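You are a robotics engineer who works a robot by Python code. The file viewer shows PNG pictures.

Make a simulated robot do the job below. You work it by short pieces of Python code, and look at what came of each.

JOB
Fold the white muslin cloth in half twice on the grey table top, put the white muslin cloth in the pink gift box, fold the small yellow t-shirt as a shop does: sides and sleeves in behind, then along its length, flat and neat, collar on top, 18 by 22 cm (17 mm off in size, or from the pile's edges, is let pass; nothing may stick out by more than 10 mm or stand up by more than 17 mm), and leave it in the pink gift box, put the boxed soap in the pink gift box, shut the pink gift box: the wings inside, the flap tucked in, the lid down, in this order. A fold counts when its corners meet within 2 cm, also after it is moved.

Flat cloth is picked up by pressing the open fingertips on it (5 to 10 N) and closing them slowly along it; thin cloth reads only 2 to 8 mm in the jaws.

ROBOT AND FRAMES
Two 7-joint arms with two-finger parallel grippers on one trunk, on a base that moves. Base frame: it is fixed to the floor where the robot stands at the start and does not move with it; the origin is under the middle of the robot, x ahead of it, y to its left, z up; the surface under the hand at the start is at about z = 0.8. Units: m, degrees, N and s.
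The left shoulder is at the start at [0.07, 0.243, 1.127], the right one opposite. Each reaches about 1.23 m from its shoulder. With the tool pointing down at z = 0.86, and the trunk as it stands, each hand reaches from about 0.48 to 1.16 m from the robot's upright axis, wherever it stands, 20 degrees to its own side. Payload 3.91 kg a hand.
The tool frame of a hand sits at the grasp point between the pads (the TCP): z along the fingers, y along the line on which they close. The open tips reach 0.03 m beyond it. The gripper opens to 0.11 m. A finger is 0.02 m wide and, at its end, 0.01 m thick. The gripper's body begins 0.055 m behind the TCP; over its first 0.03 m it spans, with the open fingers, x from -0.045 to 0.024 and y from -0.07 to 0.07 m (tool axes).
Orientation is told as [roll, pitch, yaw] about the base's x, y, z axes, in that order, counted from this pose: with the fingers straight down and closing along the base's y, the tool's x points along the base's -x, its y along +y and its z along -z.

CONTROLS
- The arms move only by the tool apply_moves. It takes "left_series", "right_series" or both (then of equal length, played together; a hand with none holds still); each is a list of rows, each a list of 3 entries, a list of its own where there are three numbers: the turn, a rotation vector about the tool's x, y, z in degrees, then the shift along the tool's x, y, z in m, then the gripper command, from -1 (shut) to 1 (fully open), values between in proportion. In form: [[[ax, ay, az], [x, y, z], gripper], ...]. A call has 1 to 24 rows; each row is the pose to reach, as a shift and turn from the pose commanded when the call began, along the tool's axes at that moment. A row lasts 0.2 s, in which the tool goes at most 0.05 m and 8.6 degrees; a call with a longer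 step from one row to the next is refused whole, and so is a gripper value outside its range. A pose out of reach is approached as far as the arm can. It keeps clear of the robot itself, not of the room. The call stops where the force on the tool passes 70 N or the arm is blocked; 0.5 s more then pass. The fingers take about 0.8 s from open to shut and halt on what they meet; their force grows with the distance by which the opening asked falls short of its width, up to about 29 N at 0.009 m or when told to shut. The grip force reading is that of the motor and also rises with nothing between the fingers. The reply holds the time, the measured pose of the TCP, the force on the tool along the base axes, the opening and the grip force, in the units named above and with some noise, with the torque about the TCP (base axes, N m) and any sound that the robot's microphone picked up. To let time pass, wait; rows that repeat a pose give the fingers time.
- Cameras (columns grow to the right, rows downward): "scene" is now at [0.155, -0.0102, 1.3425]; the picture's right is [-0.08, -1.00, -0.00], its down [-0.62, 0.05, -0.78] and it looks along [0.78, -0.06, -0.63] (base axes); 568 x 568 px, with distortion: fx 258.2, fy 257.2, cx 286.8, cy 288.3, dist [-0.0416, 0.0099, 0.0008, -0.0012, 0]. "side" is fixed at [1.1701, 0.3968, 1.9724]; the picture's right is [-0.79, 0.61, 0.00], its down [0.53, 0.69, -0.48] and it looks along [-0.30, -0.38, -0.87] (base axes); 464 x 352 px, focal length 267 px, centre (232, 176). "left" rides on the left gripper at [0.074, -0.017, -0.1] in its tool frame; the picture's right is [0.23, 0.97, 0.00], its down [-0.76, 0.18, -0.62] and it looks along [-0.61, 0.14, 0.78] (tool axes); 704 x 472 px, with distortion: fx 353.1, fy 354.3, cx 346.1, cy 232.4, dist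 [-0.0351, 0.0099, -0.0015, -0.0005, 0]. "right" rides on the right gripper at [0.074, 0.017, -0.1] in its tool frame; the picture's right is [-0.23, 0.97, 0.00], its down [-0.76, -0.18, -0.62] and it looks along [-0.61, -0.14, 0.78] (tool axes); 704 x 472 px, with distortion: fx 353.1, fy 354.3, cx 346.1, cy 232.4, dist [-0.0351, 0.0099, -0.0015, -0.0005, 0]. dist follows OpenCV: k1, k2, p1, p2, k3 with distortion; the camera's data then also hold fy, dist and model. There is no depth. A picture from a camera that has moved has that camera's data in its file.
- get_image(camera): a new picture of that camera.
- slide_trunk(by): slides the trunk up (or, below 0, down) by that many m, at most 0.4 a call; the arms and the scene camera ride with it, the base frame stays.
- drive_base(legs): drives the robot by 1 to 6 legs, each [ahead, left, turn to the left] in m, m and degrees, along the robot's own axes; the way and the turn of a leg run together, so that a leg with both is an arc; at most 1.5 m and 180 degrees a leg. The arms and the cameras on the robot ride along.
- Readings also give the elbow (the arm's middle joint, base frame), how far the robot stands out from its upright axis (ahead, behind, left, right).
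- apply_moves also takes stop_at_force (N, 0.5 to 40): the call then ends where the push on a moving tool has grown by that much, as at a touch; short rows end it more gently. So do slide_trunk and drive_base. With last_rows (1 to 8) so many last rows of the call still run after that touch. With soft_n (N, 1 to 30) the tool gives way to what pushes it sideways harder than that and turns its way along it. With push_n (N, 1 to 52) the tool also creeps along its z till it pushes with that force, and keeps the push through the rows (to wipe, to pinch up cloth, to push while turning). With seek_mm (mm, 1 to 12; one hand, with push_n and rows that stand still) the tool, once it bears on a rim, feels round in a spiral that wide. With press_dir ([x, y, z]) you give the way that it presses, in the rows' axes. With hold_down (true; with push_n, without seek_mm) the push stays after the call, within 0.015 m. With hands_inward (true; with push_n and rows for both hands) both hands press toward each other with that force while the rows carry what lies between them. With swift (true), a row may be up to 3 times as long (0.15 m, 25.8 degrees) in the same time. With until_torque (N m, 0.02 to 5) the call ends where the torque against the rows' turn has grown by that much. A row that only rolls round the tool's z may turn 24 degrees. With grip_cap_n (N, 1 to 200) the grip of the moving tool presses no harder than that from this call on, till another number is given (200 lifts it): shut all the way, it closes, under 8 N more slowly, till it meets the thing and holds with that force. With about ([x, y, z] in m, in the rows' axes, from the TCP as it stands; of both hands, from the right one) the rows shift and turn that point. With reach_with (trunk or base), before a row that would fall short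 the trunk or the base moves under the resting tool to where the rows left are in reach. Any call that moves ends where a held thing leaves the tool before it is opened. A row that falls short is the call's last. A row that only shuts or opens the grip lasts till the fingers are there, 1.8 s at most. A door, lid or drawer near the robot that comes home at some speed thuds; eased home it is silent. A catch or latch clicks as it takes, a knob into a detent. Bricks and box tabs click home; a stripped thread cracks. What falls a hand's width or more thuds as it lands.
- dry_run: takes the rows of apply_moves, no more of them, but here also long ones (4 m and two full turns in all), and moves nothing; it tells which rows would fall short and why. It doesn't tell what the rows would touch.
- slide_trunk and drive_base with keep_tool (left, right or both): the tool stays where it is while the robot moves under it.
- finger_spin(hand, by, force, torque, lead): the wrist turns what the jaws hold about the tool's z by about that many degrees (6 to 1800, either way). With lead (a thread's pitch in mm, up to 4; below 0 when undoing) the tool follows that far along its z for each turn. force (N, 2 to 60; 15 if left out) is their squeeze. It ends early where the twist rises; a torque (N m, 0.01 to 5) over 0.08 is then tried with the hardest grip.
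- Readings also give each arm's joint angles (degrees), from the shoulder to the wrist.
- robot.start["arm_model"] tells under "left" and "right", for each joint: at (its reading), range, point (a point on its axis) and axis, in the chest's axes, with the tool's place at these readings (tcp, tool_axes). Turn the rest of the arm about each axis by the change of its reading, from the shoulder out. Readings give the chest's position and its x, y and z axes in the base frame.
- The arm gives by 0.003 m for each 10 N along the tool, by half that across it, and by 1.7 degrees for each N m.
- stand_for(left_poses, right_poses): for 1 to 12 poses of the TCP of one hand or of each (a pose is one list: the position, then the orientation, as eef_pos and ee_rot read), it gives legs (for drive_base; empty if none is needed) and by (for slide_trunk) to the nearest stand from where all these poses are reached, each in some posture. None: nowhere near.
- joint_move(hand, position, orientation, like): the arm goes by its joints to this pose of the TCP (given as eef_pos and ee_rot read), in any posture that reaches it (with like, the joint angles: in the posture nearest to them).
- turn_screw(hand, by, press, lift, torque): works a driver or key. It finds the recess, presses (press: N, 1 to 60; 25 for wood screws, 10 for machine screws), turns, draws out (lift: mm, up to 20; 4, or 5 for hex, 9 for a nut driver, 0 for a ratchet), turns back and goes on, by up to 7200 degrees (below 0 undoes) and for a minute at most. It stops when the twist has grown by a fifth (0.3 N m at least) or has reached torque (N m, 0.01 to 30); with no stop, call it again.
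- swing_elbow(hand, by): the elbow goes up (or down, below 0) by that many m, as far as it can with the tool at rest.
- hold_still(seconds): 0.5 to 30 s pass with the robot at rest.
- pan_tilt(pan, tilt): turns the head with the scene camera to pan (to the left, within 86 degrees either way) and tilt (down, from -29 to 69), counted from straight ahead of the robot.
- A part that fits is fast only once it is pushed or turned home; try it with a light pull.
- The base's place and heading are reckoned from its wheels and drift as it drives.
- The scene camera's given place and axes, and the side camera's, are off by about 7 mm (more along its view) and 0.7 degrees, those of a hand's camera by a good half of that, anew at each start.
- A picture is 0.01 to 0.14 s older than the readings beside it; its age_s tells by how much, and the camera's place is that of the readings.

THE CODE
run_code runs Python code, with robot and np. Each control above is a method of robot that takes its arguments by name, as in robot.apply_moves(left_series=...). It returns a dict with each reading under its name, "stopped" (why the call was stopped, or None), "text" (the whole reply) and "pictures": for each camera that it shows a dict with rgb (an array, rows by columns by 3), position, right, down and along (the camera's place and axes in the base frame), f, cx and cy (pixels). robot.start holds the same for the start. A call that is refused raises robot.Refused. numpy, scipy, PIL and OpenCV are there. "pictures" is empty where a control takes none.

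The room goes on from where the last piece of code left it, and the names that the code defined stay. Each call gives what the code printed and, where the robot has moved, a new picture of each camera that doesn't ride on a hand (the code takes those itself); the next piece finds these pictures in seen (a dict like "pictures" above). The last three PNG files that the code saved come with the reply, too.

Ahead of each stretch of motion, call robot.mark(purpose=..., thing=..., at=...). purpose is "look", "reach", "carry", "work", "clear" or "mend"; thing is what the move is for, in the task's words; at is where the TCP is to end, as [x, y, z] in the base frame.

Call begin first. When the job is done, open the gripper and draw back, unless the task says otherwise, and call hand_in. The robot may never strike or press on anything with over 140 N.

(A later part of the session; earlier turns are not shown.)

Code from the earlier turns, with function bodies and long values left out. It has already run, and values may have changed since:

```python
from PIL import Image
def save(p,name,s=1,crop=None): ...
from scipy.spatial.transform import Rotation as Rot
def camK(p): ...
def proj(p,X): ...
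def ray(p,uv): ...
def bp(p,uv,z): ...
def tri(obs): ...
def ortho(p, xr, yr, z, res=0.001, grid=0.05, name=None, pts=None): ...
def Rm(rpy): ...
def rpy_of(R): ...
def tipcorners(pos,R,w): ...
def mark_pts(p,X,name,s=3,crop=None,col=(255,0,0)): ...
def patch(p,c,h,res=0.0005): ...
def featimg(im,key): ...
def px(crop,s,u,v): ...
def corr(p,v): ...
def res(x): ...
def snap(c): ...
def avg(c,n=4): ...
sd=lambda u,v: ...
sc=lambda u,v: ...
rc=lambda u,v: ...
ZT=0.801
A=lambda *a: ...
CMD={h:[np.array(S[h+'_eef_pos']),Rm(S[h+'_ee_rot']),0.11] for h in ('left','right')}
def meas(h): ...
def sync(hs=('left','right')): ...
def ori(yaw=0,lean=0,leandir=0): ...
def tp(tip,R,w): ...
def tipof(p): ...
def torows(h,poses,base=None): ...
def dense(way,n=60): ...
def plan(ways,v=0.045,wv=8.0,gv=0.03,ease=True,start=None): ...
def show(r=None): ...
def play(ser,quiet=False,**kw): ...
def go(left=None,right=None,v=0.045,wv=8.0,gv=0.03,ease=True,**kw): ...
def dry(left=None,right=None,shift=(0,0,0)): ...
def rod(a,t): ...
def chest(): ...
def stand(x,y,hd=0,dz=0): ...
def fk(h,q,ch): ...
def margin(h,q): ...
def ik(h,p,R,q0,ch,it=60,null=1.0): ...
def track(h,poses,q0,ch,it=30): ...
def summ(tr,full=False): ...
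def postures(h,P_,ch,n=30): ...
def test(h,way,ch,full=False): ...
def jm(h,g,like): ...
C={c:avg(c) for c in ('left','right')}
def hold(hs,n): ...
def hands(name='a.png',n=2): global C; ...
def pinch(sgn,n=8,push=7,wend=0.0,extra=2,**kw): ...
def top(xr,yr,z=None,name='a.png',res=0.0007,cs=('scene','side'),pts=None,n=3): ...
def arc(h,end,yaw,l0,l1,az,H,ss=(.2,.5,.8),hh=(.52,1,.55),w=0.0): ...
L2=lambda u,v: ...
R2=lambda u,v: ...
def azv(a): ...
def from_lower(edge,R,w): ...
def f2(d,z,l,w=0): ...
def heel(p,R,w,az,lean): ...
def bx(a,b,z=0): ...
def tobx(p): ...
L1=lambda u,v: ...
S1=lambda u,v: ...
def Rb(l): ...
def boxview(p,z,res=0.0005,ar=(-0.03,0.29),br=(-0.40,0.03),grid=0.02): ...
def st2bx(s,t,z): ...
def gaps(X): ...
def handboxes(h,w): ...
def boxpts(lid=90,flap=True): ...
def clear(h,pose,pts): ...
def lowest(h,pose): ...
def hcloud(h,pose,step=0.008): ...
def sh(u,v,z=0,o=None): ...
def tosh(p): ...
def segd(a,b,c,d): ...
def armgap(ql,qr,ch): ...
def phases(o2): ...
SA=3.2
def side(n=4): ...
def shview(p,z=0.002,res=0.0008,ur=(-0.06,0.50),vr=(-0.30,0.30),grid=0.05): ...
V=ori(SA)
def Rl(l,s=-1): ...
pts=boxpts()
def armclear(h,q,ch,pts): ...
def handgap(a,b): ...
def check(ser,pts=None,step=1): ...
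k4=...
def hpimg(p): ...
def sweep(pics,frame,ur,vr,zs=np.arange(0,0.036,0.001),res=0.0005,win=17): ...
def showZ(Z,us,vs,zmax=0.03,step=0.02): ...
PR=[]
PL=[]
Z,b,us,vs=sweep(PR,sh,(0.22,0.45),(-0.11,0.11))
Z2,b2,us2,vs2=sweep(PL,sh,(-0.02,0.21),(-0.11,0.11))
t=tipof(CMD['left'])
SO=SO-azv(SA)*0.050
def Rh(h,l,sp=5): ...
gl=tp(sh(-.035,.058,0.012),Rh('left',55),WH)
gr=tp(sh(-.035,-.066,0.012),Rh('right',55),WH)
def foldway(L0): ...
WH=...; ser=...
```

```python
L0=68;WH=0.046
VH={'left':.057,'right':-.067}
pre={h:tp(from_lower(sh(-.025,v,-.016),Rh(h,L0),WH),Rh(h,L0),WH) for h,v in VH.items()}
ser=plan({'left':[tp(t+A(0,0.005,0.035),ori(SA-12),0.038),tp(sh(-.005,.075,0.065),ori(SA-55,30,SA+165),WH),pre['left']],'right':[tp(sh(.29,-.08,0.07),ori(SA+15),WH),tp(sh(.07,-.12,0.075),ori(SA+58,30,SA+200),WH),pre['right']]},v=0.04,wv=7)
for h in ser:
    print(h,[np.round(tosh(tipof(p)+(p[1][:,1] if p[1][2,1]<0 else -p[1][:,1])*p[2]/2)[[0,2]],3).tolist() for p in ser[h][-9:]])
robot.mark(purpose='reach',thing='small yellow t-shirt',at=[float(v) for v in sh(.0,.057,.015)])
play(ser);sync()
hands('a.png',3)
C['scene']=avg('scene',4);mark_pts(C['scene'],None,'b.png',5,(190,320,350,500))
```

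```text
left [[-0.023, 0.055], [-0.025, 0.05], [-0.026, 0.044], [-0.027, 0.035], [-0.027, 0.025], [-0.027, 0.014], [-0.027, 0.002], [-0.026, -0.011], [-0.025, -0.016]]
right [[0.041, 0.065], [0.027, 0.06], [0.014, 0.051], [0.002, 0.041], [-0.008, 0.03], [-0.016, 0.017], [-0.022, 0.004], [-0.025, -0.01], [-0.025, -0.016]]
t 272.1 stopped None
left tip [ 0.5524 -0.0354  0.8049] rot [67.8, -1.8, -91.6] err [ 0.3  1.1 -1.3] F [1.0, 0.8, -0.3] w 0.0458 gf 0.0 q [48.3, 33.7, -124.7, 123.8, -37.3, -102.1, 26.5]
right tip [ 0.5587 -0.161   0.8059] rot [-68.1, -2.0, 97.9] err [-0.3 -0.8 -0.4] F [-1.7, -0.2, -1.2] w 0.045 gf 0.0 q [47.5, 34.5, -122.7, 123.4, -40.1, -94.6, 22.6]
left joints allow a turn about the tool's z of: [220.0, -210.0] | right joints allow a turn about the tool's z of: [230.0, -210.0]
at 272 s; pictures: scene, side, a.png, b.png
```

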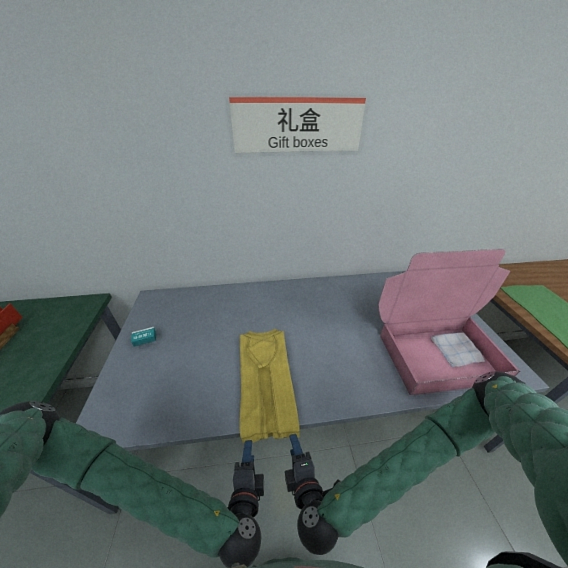

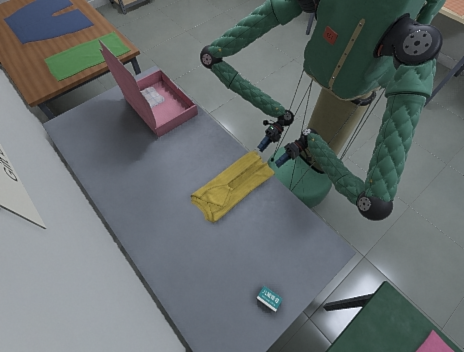

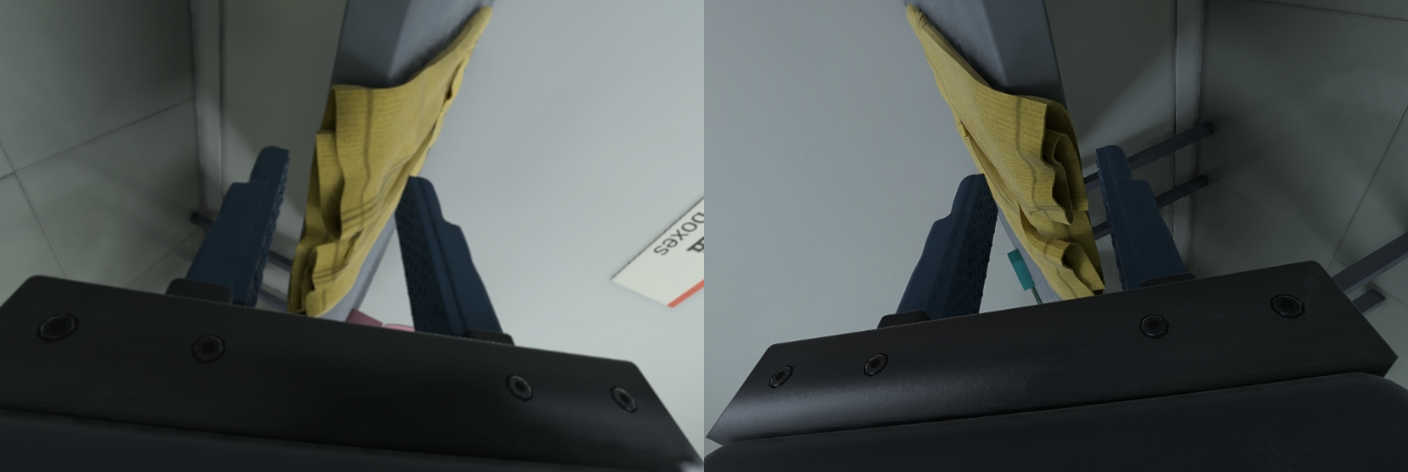

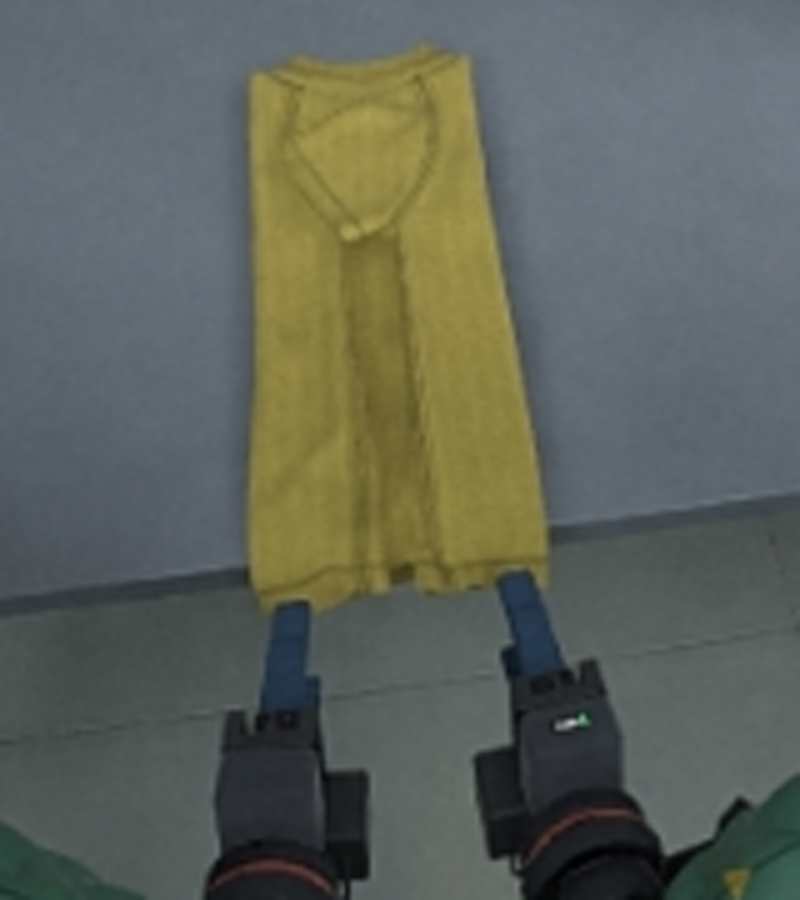

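```python
def rayv(p,uv,v):
    c,D=ray(p,np.array(uv,float));d=D[0];t_=(v-tosh(c)[1])/(d@azv(SA+90));return tosh(c+d*t_)
def rayu(p,uv,u):
    c,D=ray(p,np.array(uv,float));d=D[0];t_=(u-tosh(c)[0])/(d@azv(SA));return tosh(c+d*t_)
for h,l in (('left',[(332,86),(318,133),(309,190),(303,240),(291,280)]),('right',[(343,100),(362,110),(378,150),(384,205),(390,250)])):
    for uv in l: print(h,uv,rayu(C[h],uv,0.0).round(4))
Xl=[sh(u,.057,z) for u in (0,.012,.024) for z in (-.03,-.02,-.01,0,.01)];Xr=[sh(u,-.067,z) for u in (0,.012,.024) for z in (-.03,-.02,-.01,0,.01)]
Image.fromarray(np.hstack([mark_pts(C['left'],Xl,None,4,(240,40,460,300)),mark_pts(C['right'],Xr,None,4,(230,40,450,300))])).save('a.png')
```

```text
left (332, 86) [ 0.      0.0878 -0.0181]
left (318, 133) [-0.      0.0662 -0.0201]
left (309, 190) [-0.      0.035  -0.0192]
left (303, 240) [ 0.      0.0006 -0.0171]
left (291, 280) [ 0.     -0.0377 -0.0196]
right (343, 100) [ 0.     -0.0923 -0.0099]
right (362, 110) [ 0.     -0.085  -0.0172]
right (378, 150) [-0.     -0.0632 -0.021 ]
right (384, 205) [-0.     -0.0302 -0.0184]
right (390, 250) [-0.      0.0044 -0.0165]
at 272 s; pictures: a.png
```

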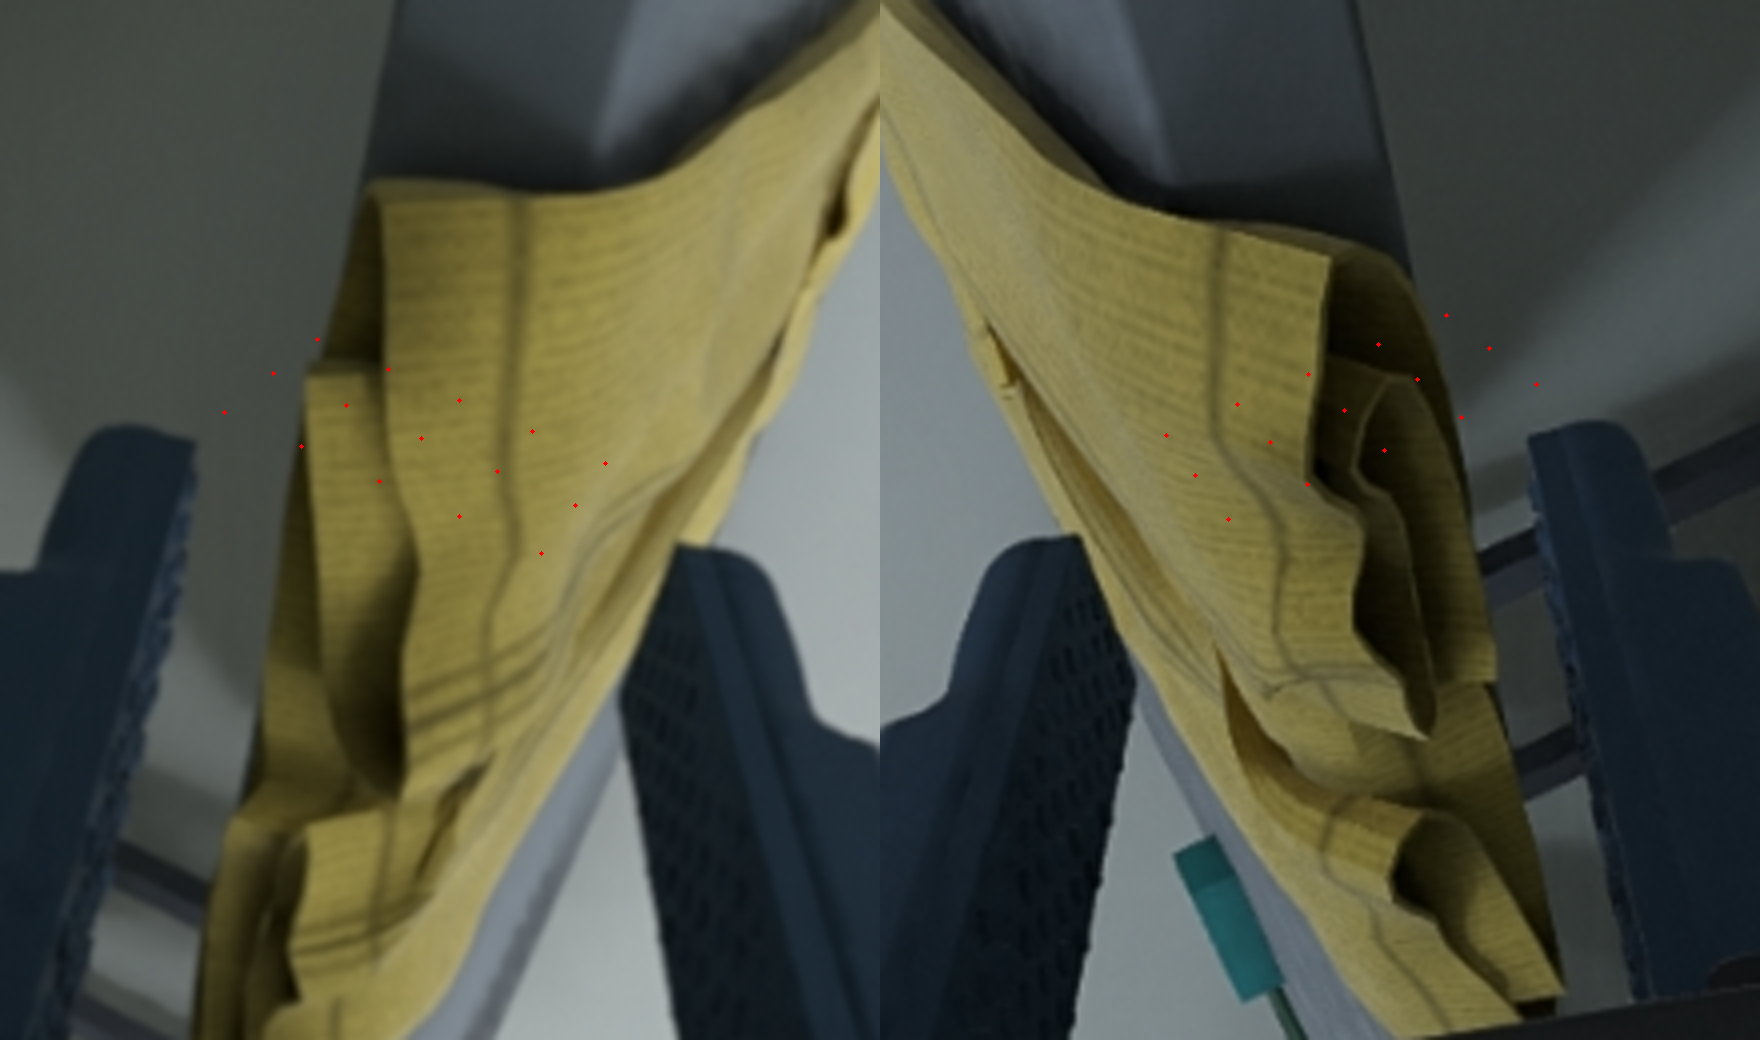

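```python
print(tosh(bp(C['left'],np.array([394.,71]),ZT-0.002)),tosh(bp(C['right'],np.array([230+(1155-880)/4,40+150/4]),ZT-0.002)))
WH=0.057
W={h:[tp(from_lower(sh(u,v,z),Rh(h,L0),WH),Rh(h,L0),WH) for u,z in ((-.012,-.03),(.012,-.033),(.0245,-.030),(.0235,-.019),(.0205,-.007),(.020,.002))] for h,v in VH.items()}
go(left=W['left'],right=W['right'],v=0.009,gv=0.008)
hands('a.png',3)
Image.fromarray(np.hstack([mark_pts(C['left'],None,None,4,(220,20,460,300)),mark_pts(C['right'],None,None,4,(230,20,470,300))])).save('b.png')
```

```text
[ 0.0285834   0.09269004 -0.002     ] [ 0.03463388 -0.09583174 -0.002     ]
t 274.7 stopped None
left tip [ 0.5986 -0.0331  0.8288] rot [68.0, -1.8, -91.4] err [-0.5  0.7 -0.6] F [0.5, 0.0, -0.8] w 0.058 gf 0.0 q [46.1, 37.8, -115.6, 124.6, -36.9, -95.9, 20.8]
right tip [ 0.6072 -0.1572  0.8299] rot [-67.8, -1.7, 97.9] err [1.2 0.4 0.6] F [-1.9, 0.1, -1.5] w 0.0574 gf 0.1 q [51.0, 35.3, -119.9, 123.9, -35.6, -91.6, 21.1]
left joints allow a turn about the tool's z of: [220.0, -220.0] | right joints allow a turn about the tool's z of: [230.0, -220.0]
at 275 s; pictures: scene, side, a.png, b.png
```

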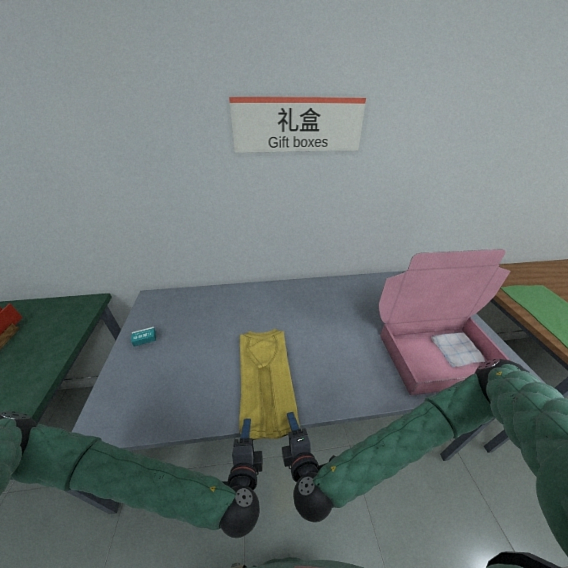

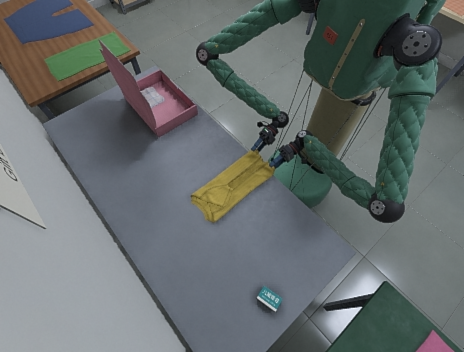

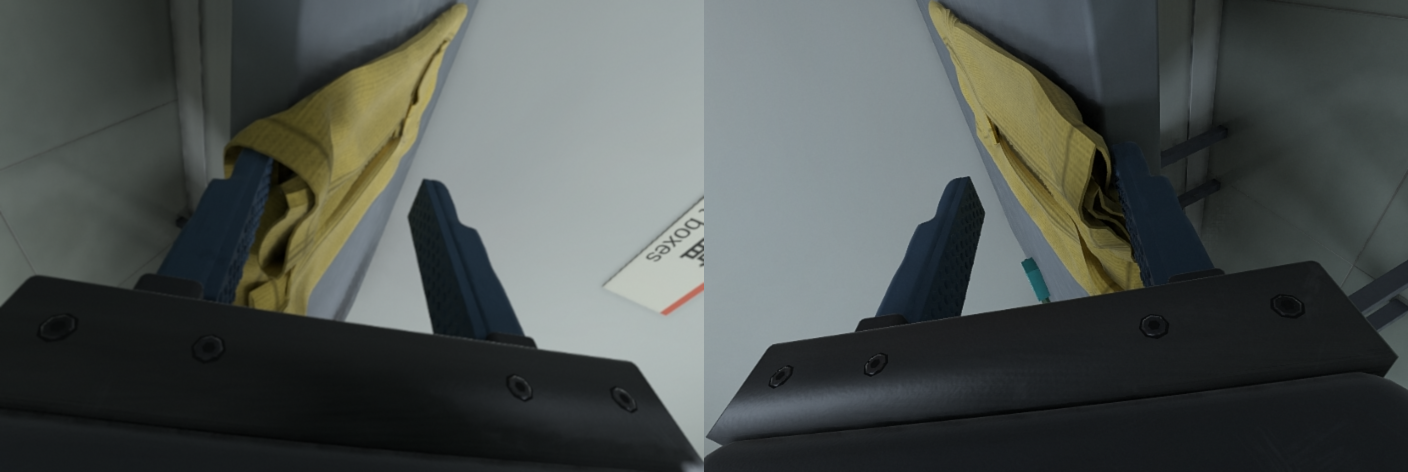

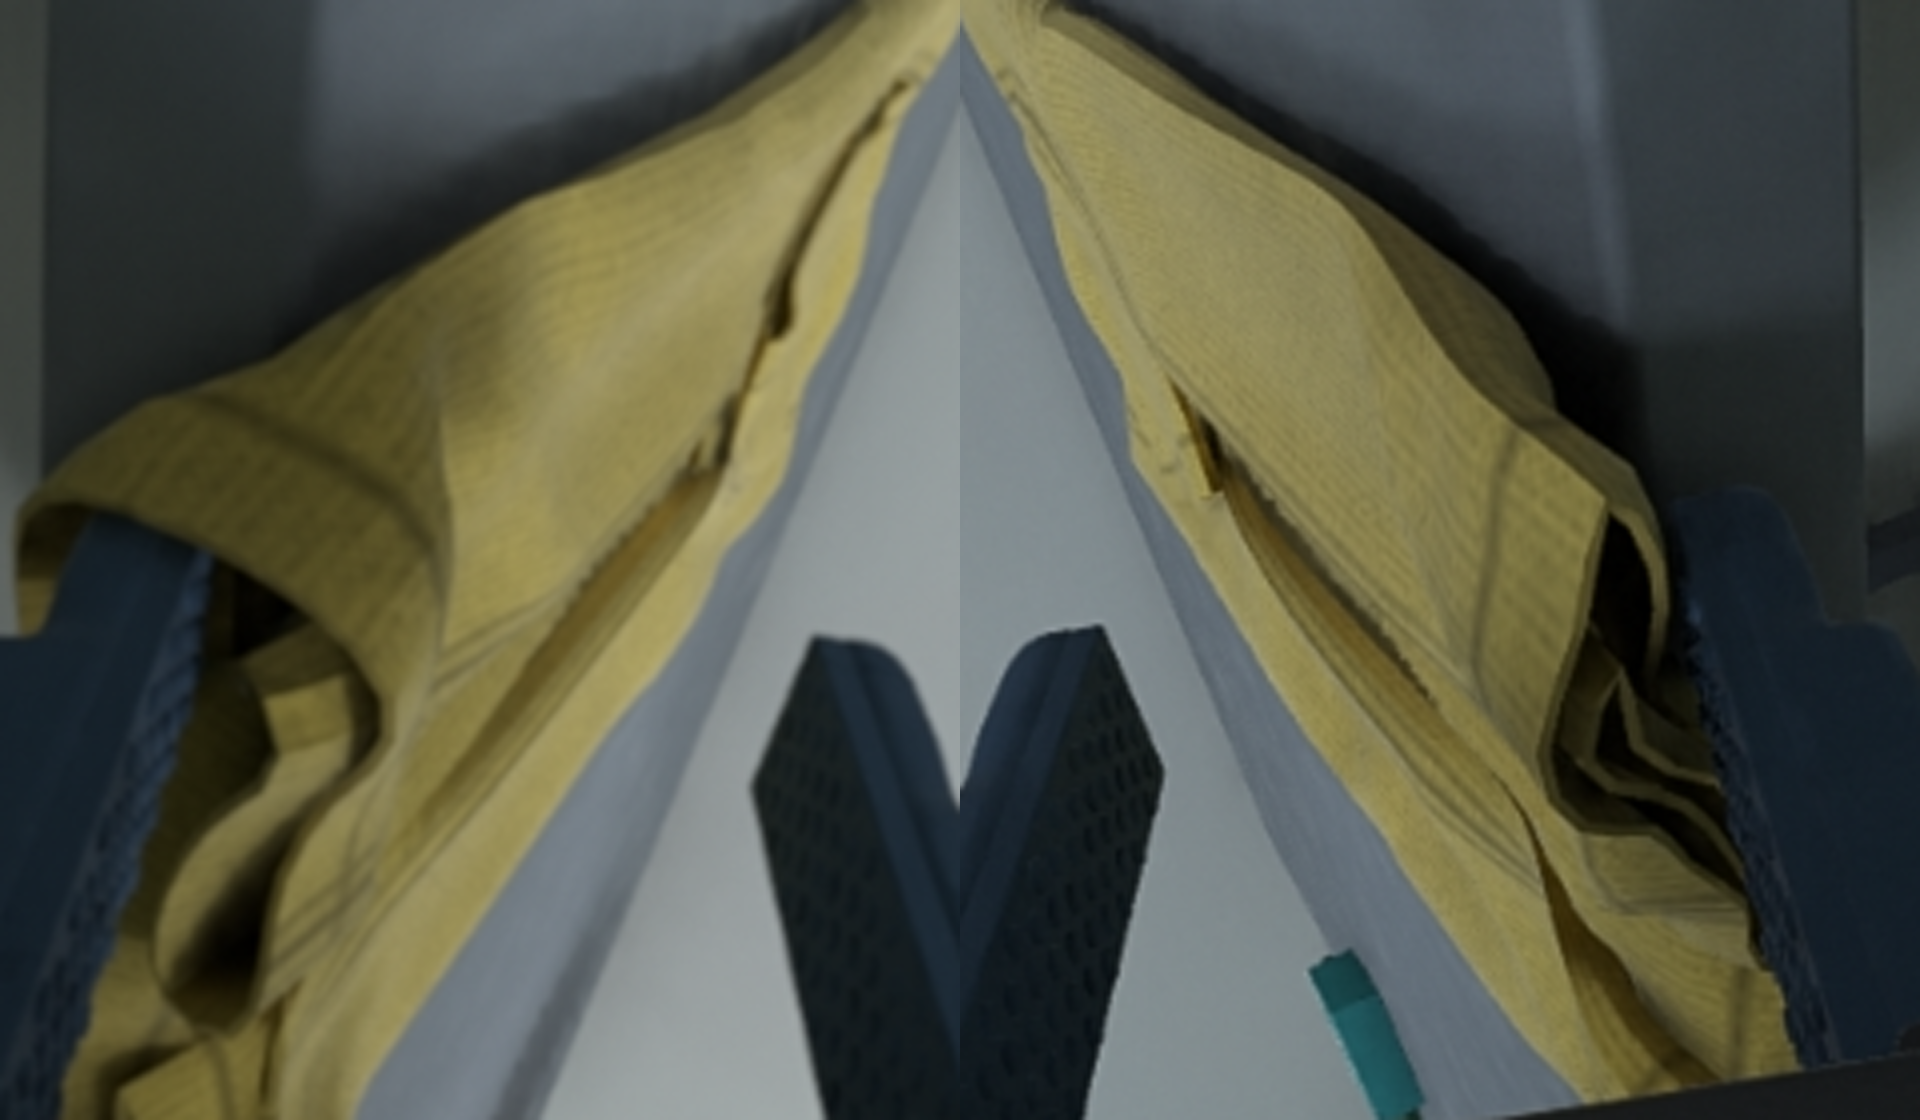

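```python
C['scene']=avg('scene',10);C['side']=side(8)
Xs=[sh(u,v,0.004) for u in (0,.01,.02,.03) for v in (.085,.03,-.005,-.04,-.095)]
Image.fromarray(np.hstack([mark_pts(C['scene'],Xs,None,12,(228,395,312,455)),mark_pts(C['side'],None,None,12,(230,135,295,195))])).save('a.png')
Image.fromarray(np.hstack([shview(C[c],**k4) for c in ('scene','side')])).save('b.png')
```

```text
at 275 s; pictures: a.png, b.png
```

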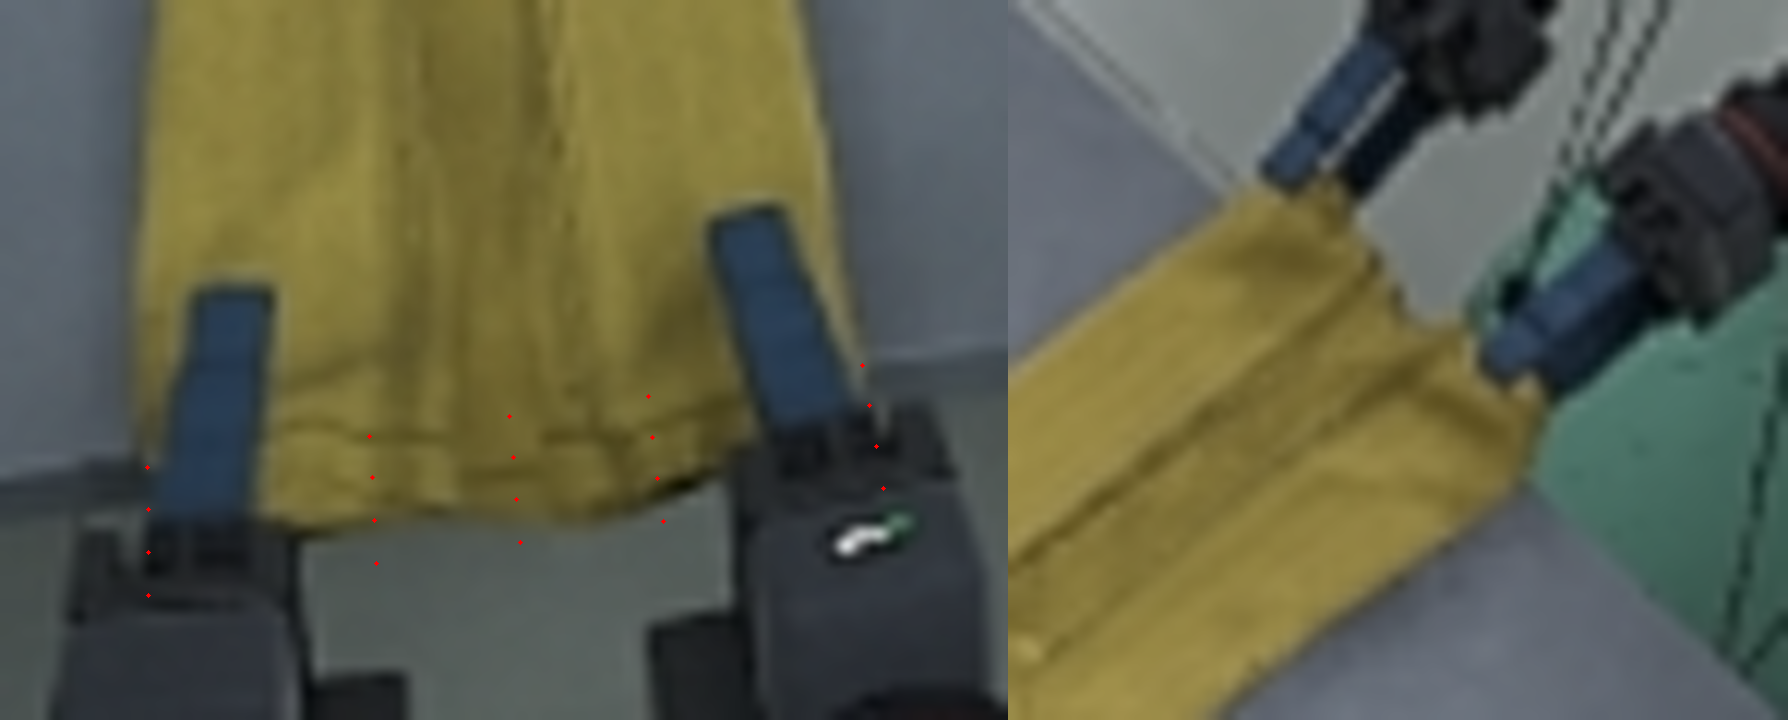

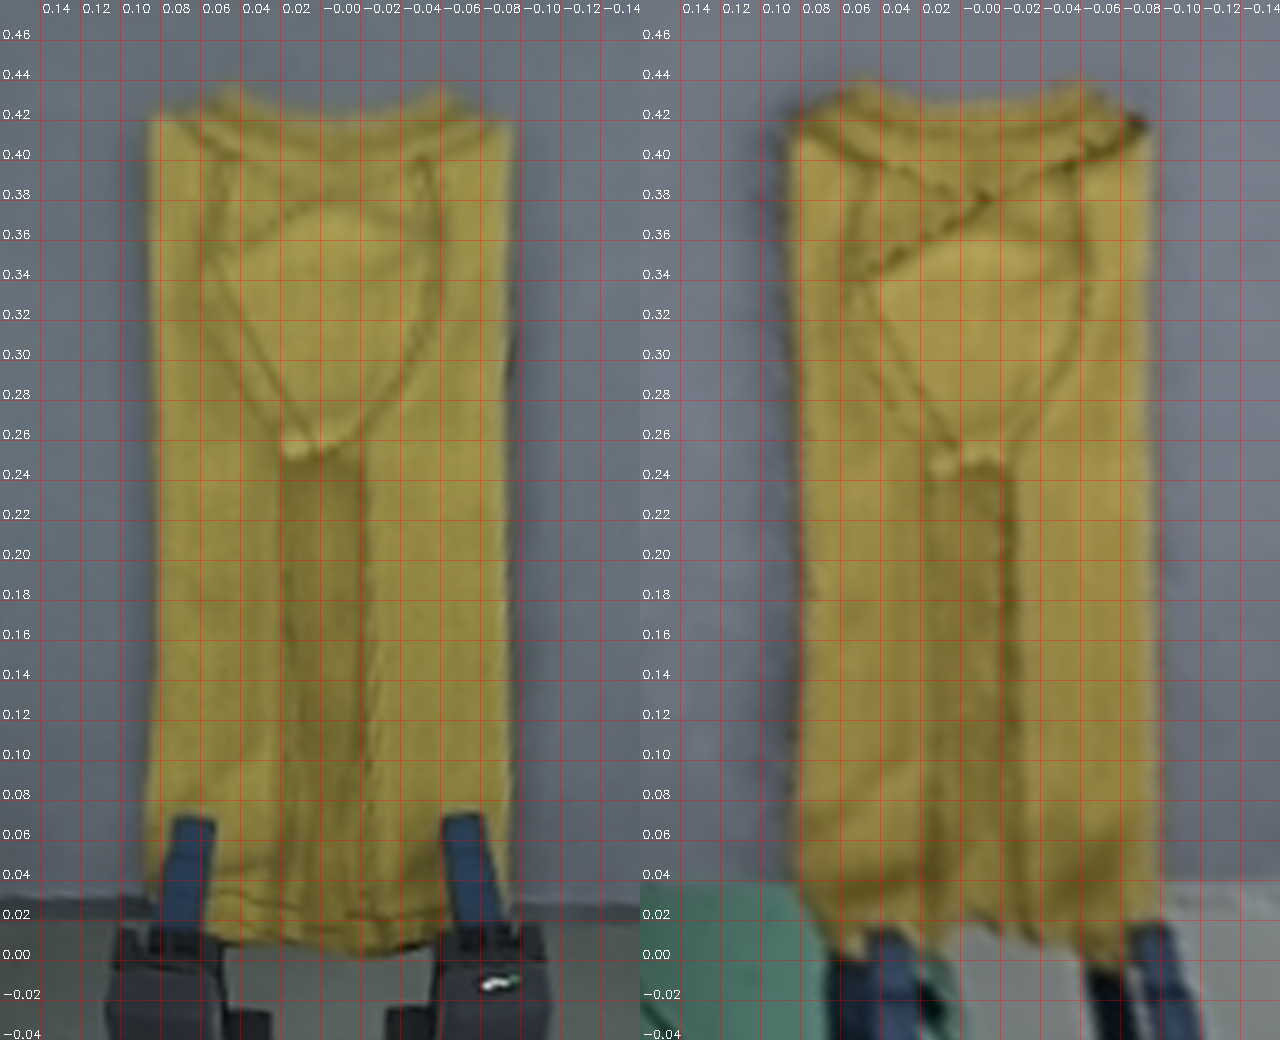

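```python
W={h:[tp(from_lower(sh(u,v,z),Rh(h,L0+3),w_),Rh(h,L0+3),w_) for u,z,w_ in ((.0125,.005,.05),(.0115,.007,.044),(.020,.008,.04),(.029,.008,.036))] for h,v in VH.items()}
go(left=W['left'],right=W['right'],v=0.006,gv=0.006)
hands('a.png',3);C['scene']=avg('scene',6)
Image.fromarray(np.hstack([mark_pts(C['left'],None,None,4,(220,20,460,300)),mark_pts(C['right'],None,None,4,(230,20,470,300))])).save('b.png')
mark_pts(C['scene'],Xs,'a.png',12,(228,395,312,455))
```

```text
t 276.8 stopped None
left tip [ 0.6027 -0.033   0.8255] rot [70.9, -1.7, -91.6] err [-0.5  0.7 -0.4] F [0.5, 0.7, -0.8] w 0.0358 gf 0.0 q [45.4, 37.4, -115.8, 123.0, -40.1, -96.1, 21.2]
right tip [ 0.6105 -0.1573  0.8262] rot [-71.1, -1.4, 97.9] err [0.2 0.2 0.2] F [-1.9, 0.0, -1.4] w 0.0374 gf 0.1 q [50.6, 34.7, -120.6, 122.2, -39.0, -92.5, 21.9]
left joints allow a turn about the tool's z of: [220.0, -220.0] | right joints allow a turn about the tool's z of: [230.0, -210.0]
at 277 s; pictures: scene, side, b.png, a.png
```

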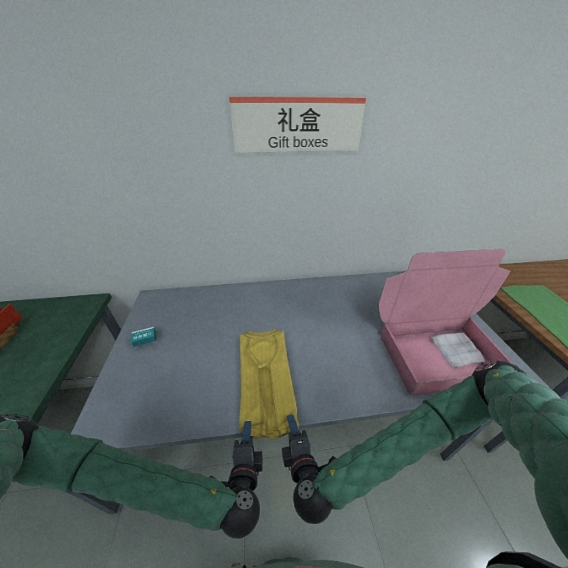

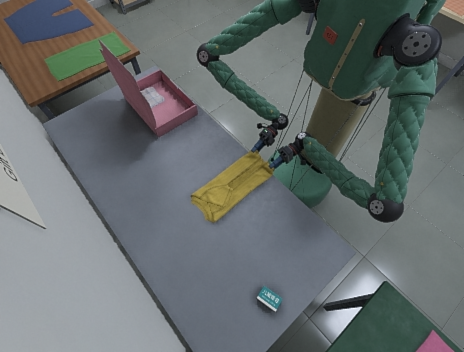

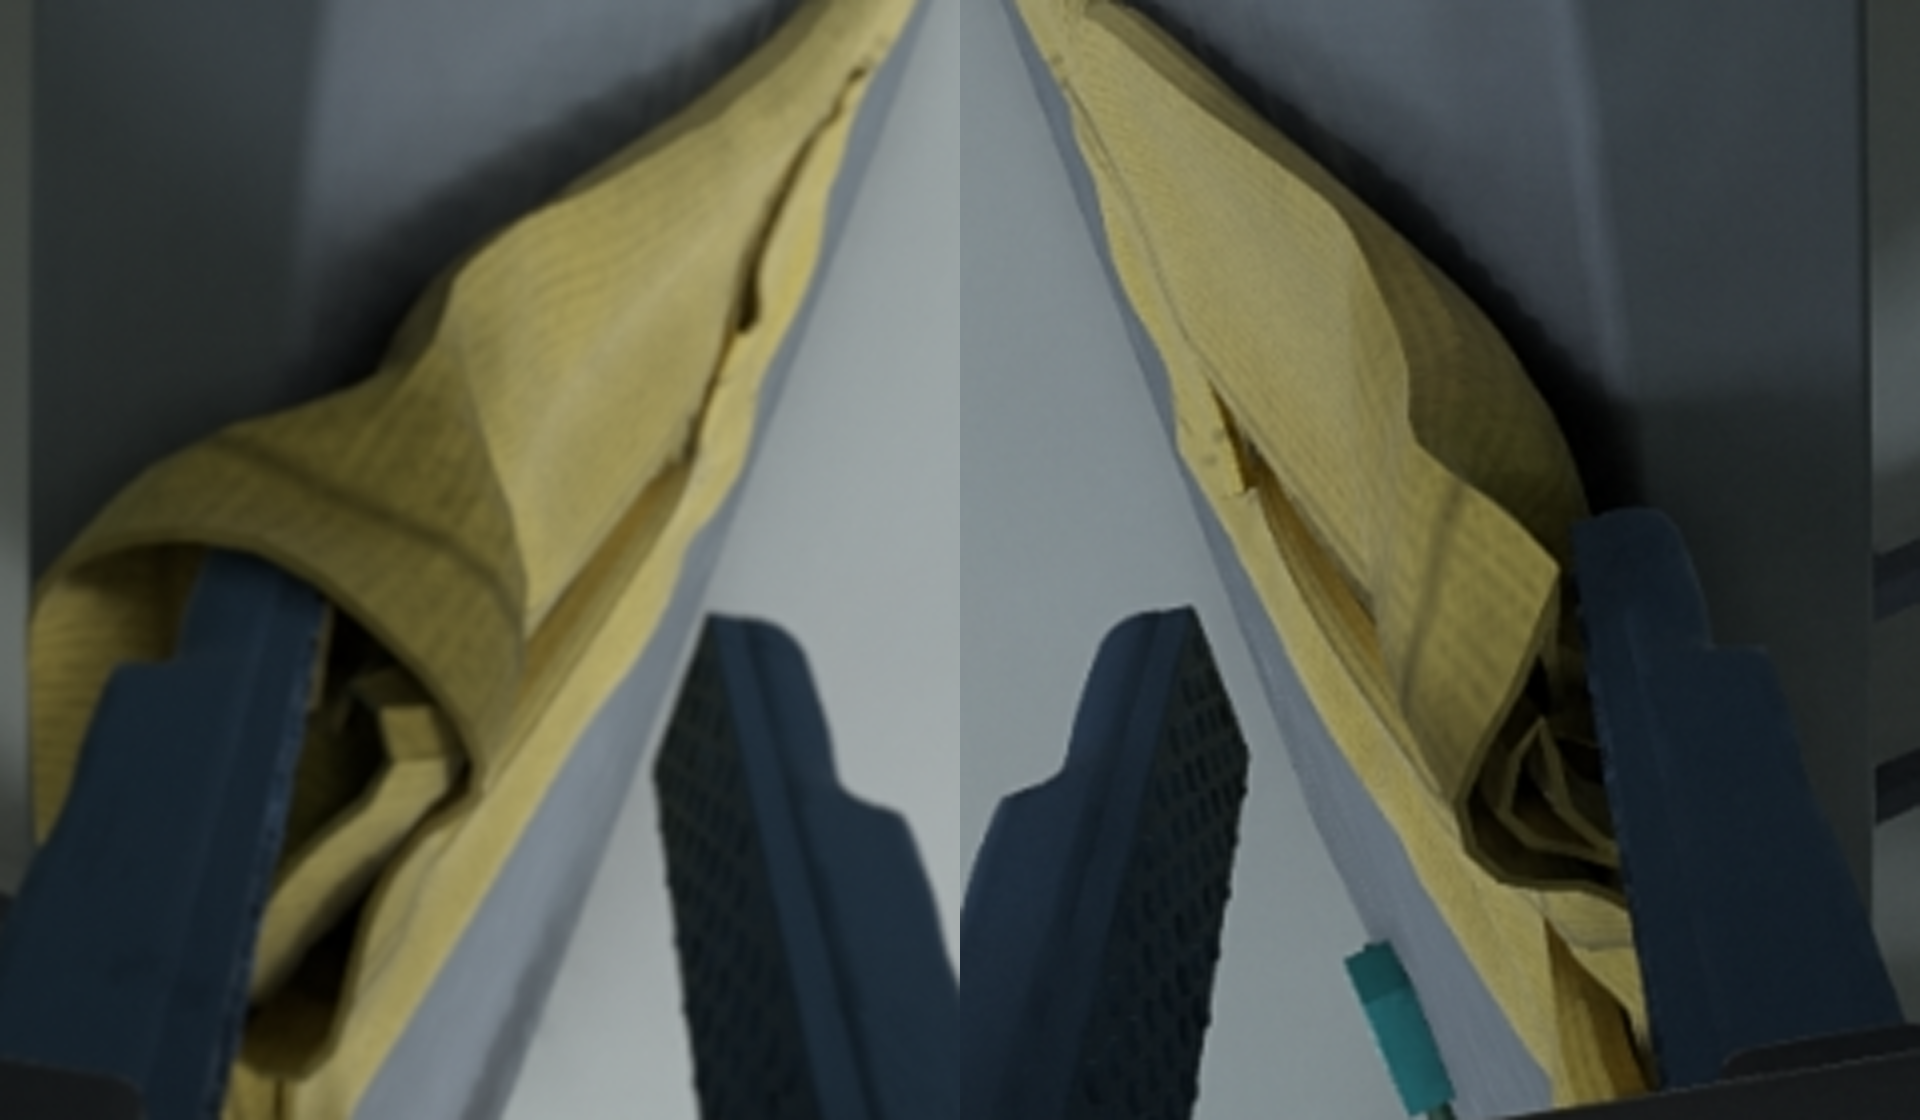

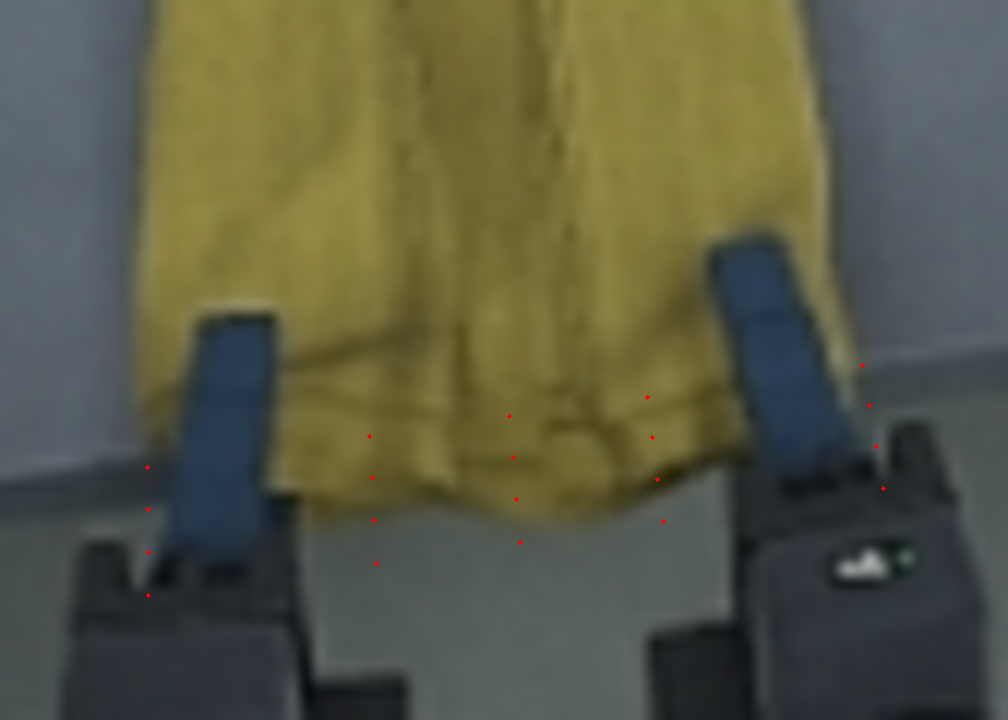

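```python
W={h:[tp(from_lower(sh(u,v,z),Rh(h,L0+3),w_),Rh(h,L0+3),w_) for u,z,w_ in ((.020,.007,.03),(.0145,.006,.02),(.013,.006,.013))] for h,v in VH.items()}
go(left=W['left'],right=W['right'],v=0.006,gv=0.006)
hands('a.png',3);C['scene']=avg('scene',6)
Image.fromarray(np.hstack([mark_pts(C['left'],None,None,5,(250,60,440,300)),mark_pts(C['right'],None,None,5,(250,60,440,300))])).save('b.png')
mark_pts(C['scene'],Xs,'a.png',12,(228,395,312,455))
```

```text
t 278.7 stopped None
left tip [ 0.5831 -0.0342  0.813 ] rot [71.2, -1.5, -91.5] err [-0.5  0.5 -0.2] F [1.1, 0.7, -0.7] w 0.0118 gf 0.0 q [44.1, 36.7, -117.1, 122.3, -41.9, -97.6, 21.7]
right tip [ 0.5906 -0.1581  0.8137] rot [-71.0, -1.3, 97.9] err [0.1 0.5 0.6] F [-1.4, -0.2, -1.7] w 0.0122 gf 0.0 q [49.1, 34.2, -121.8, 121.8, -40.6, -93.9, 22.5]
left joints allow a turn about the tool's z of: [220.0, -210.0] | right joints allow a turn about the tool's z of: [230.0, -210.0]
at 279 s; pictures: scene, side, b.png, a.png
```

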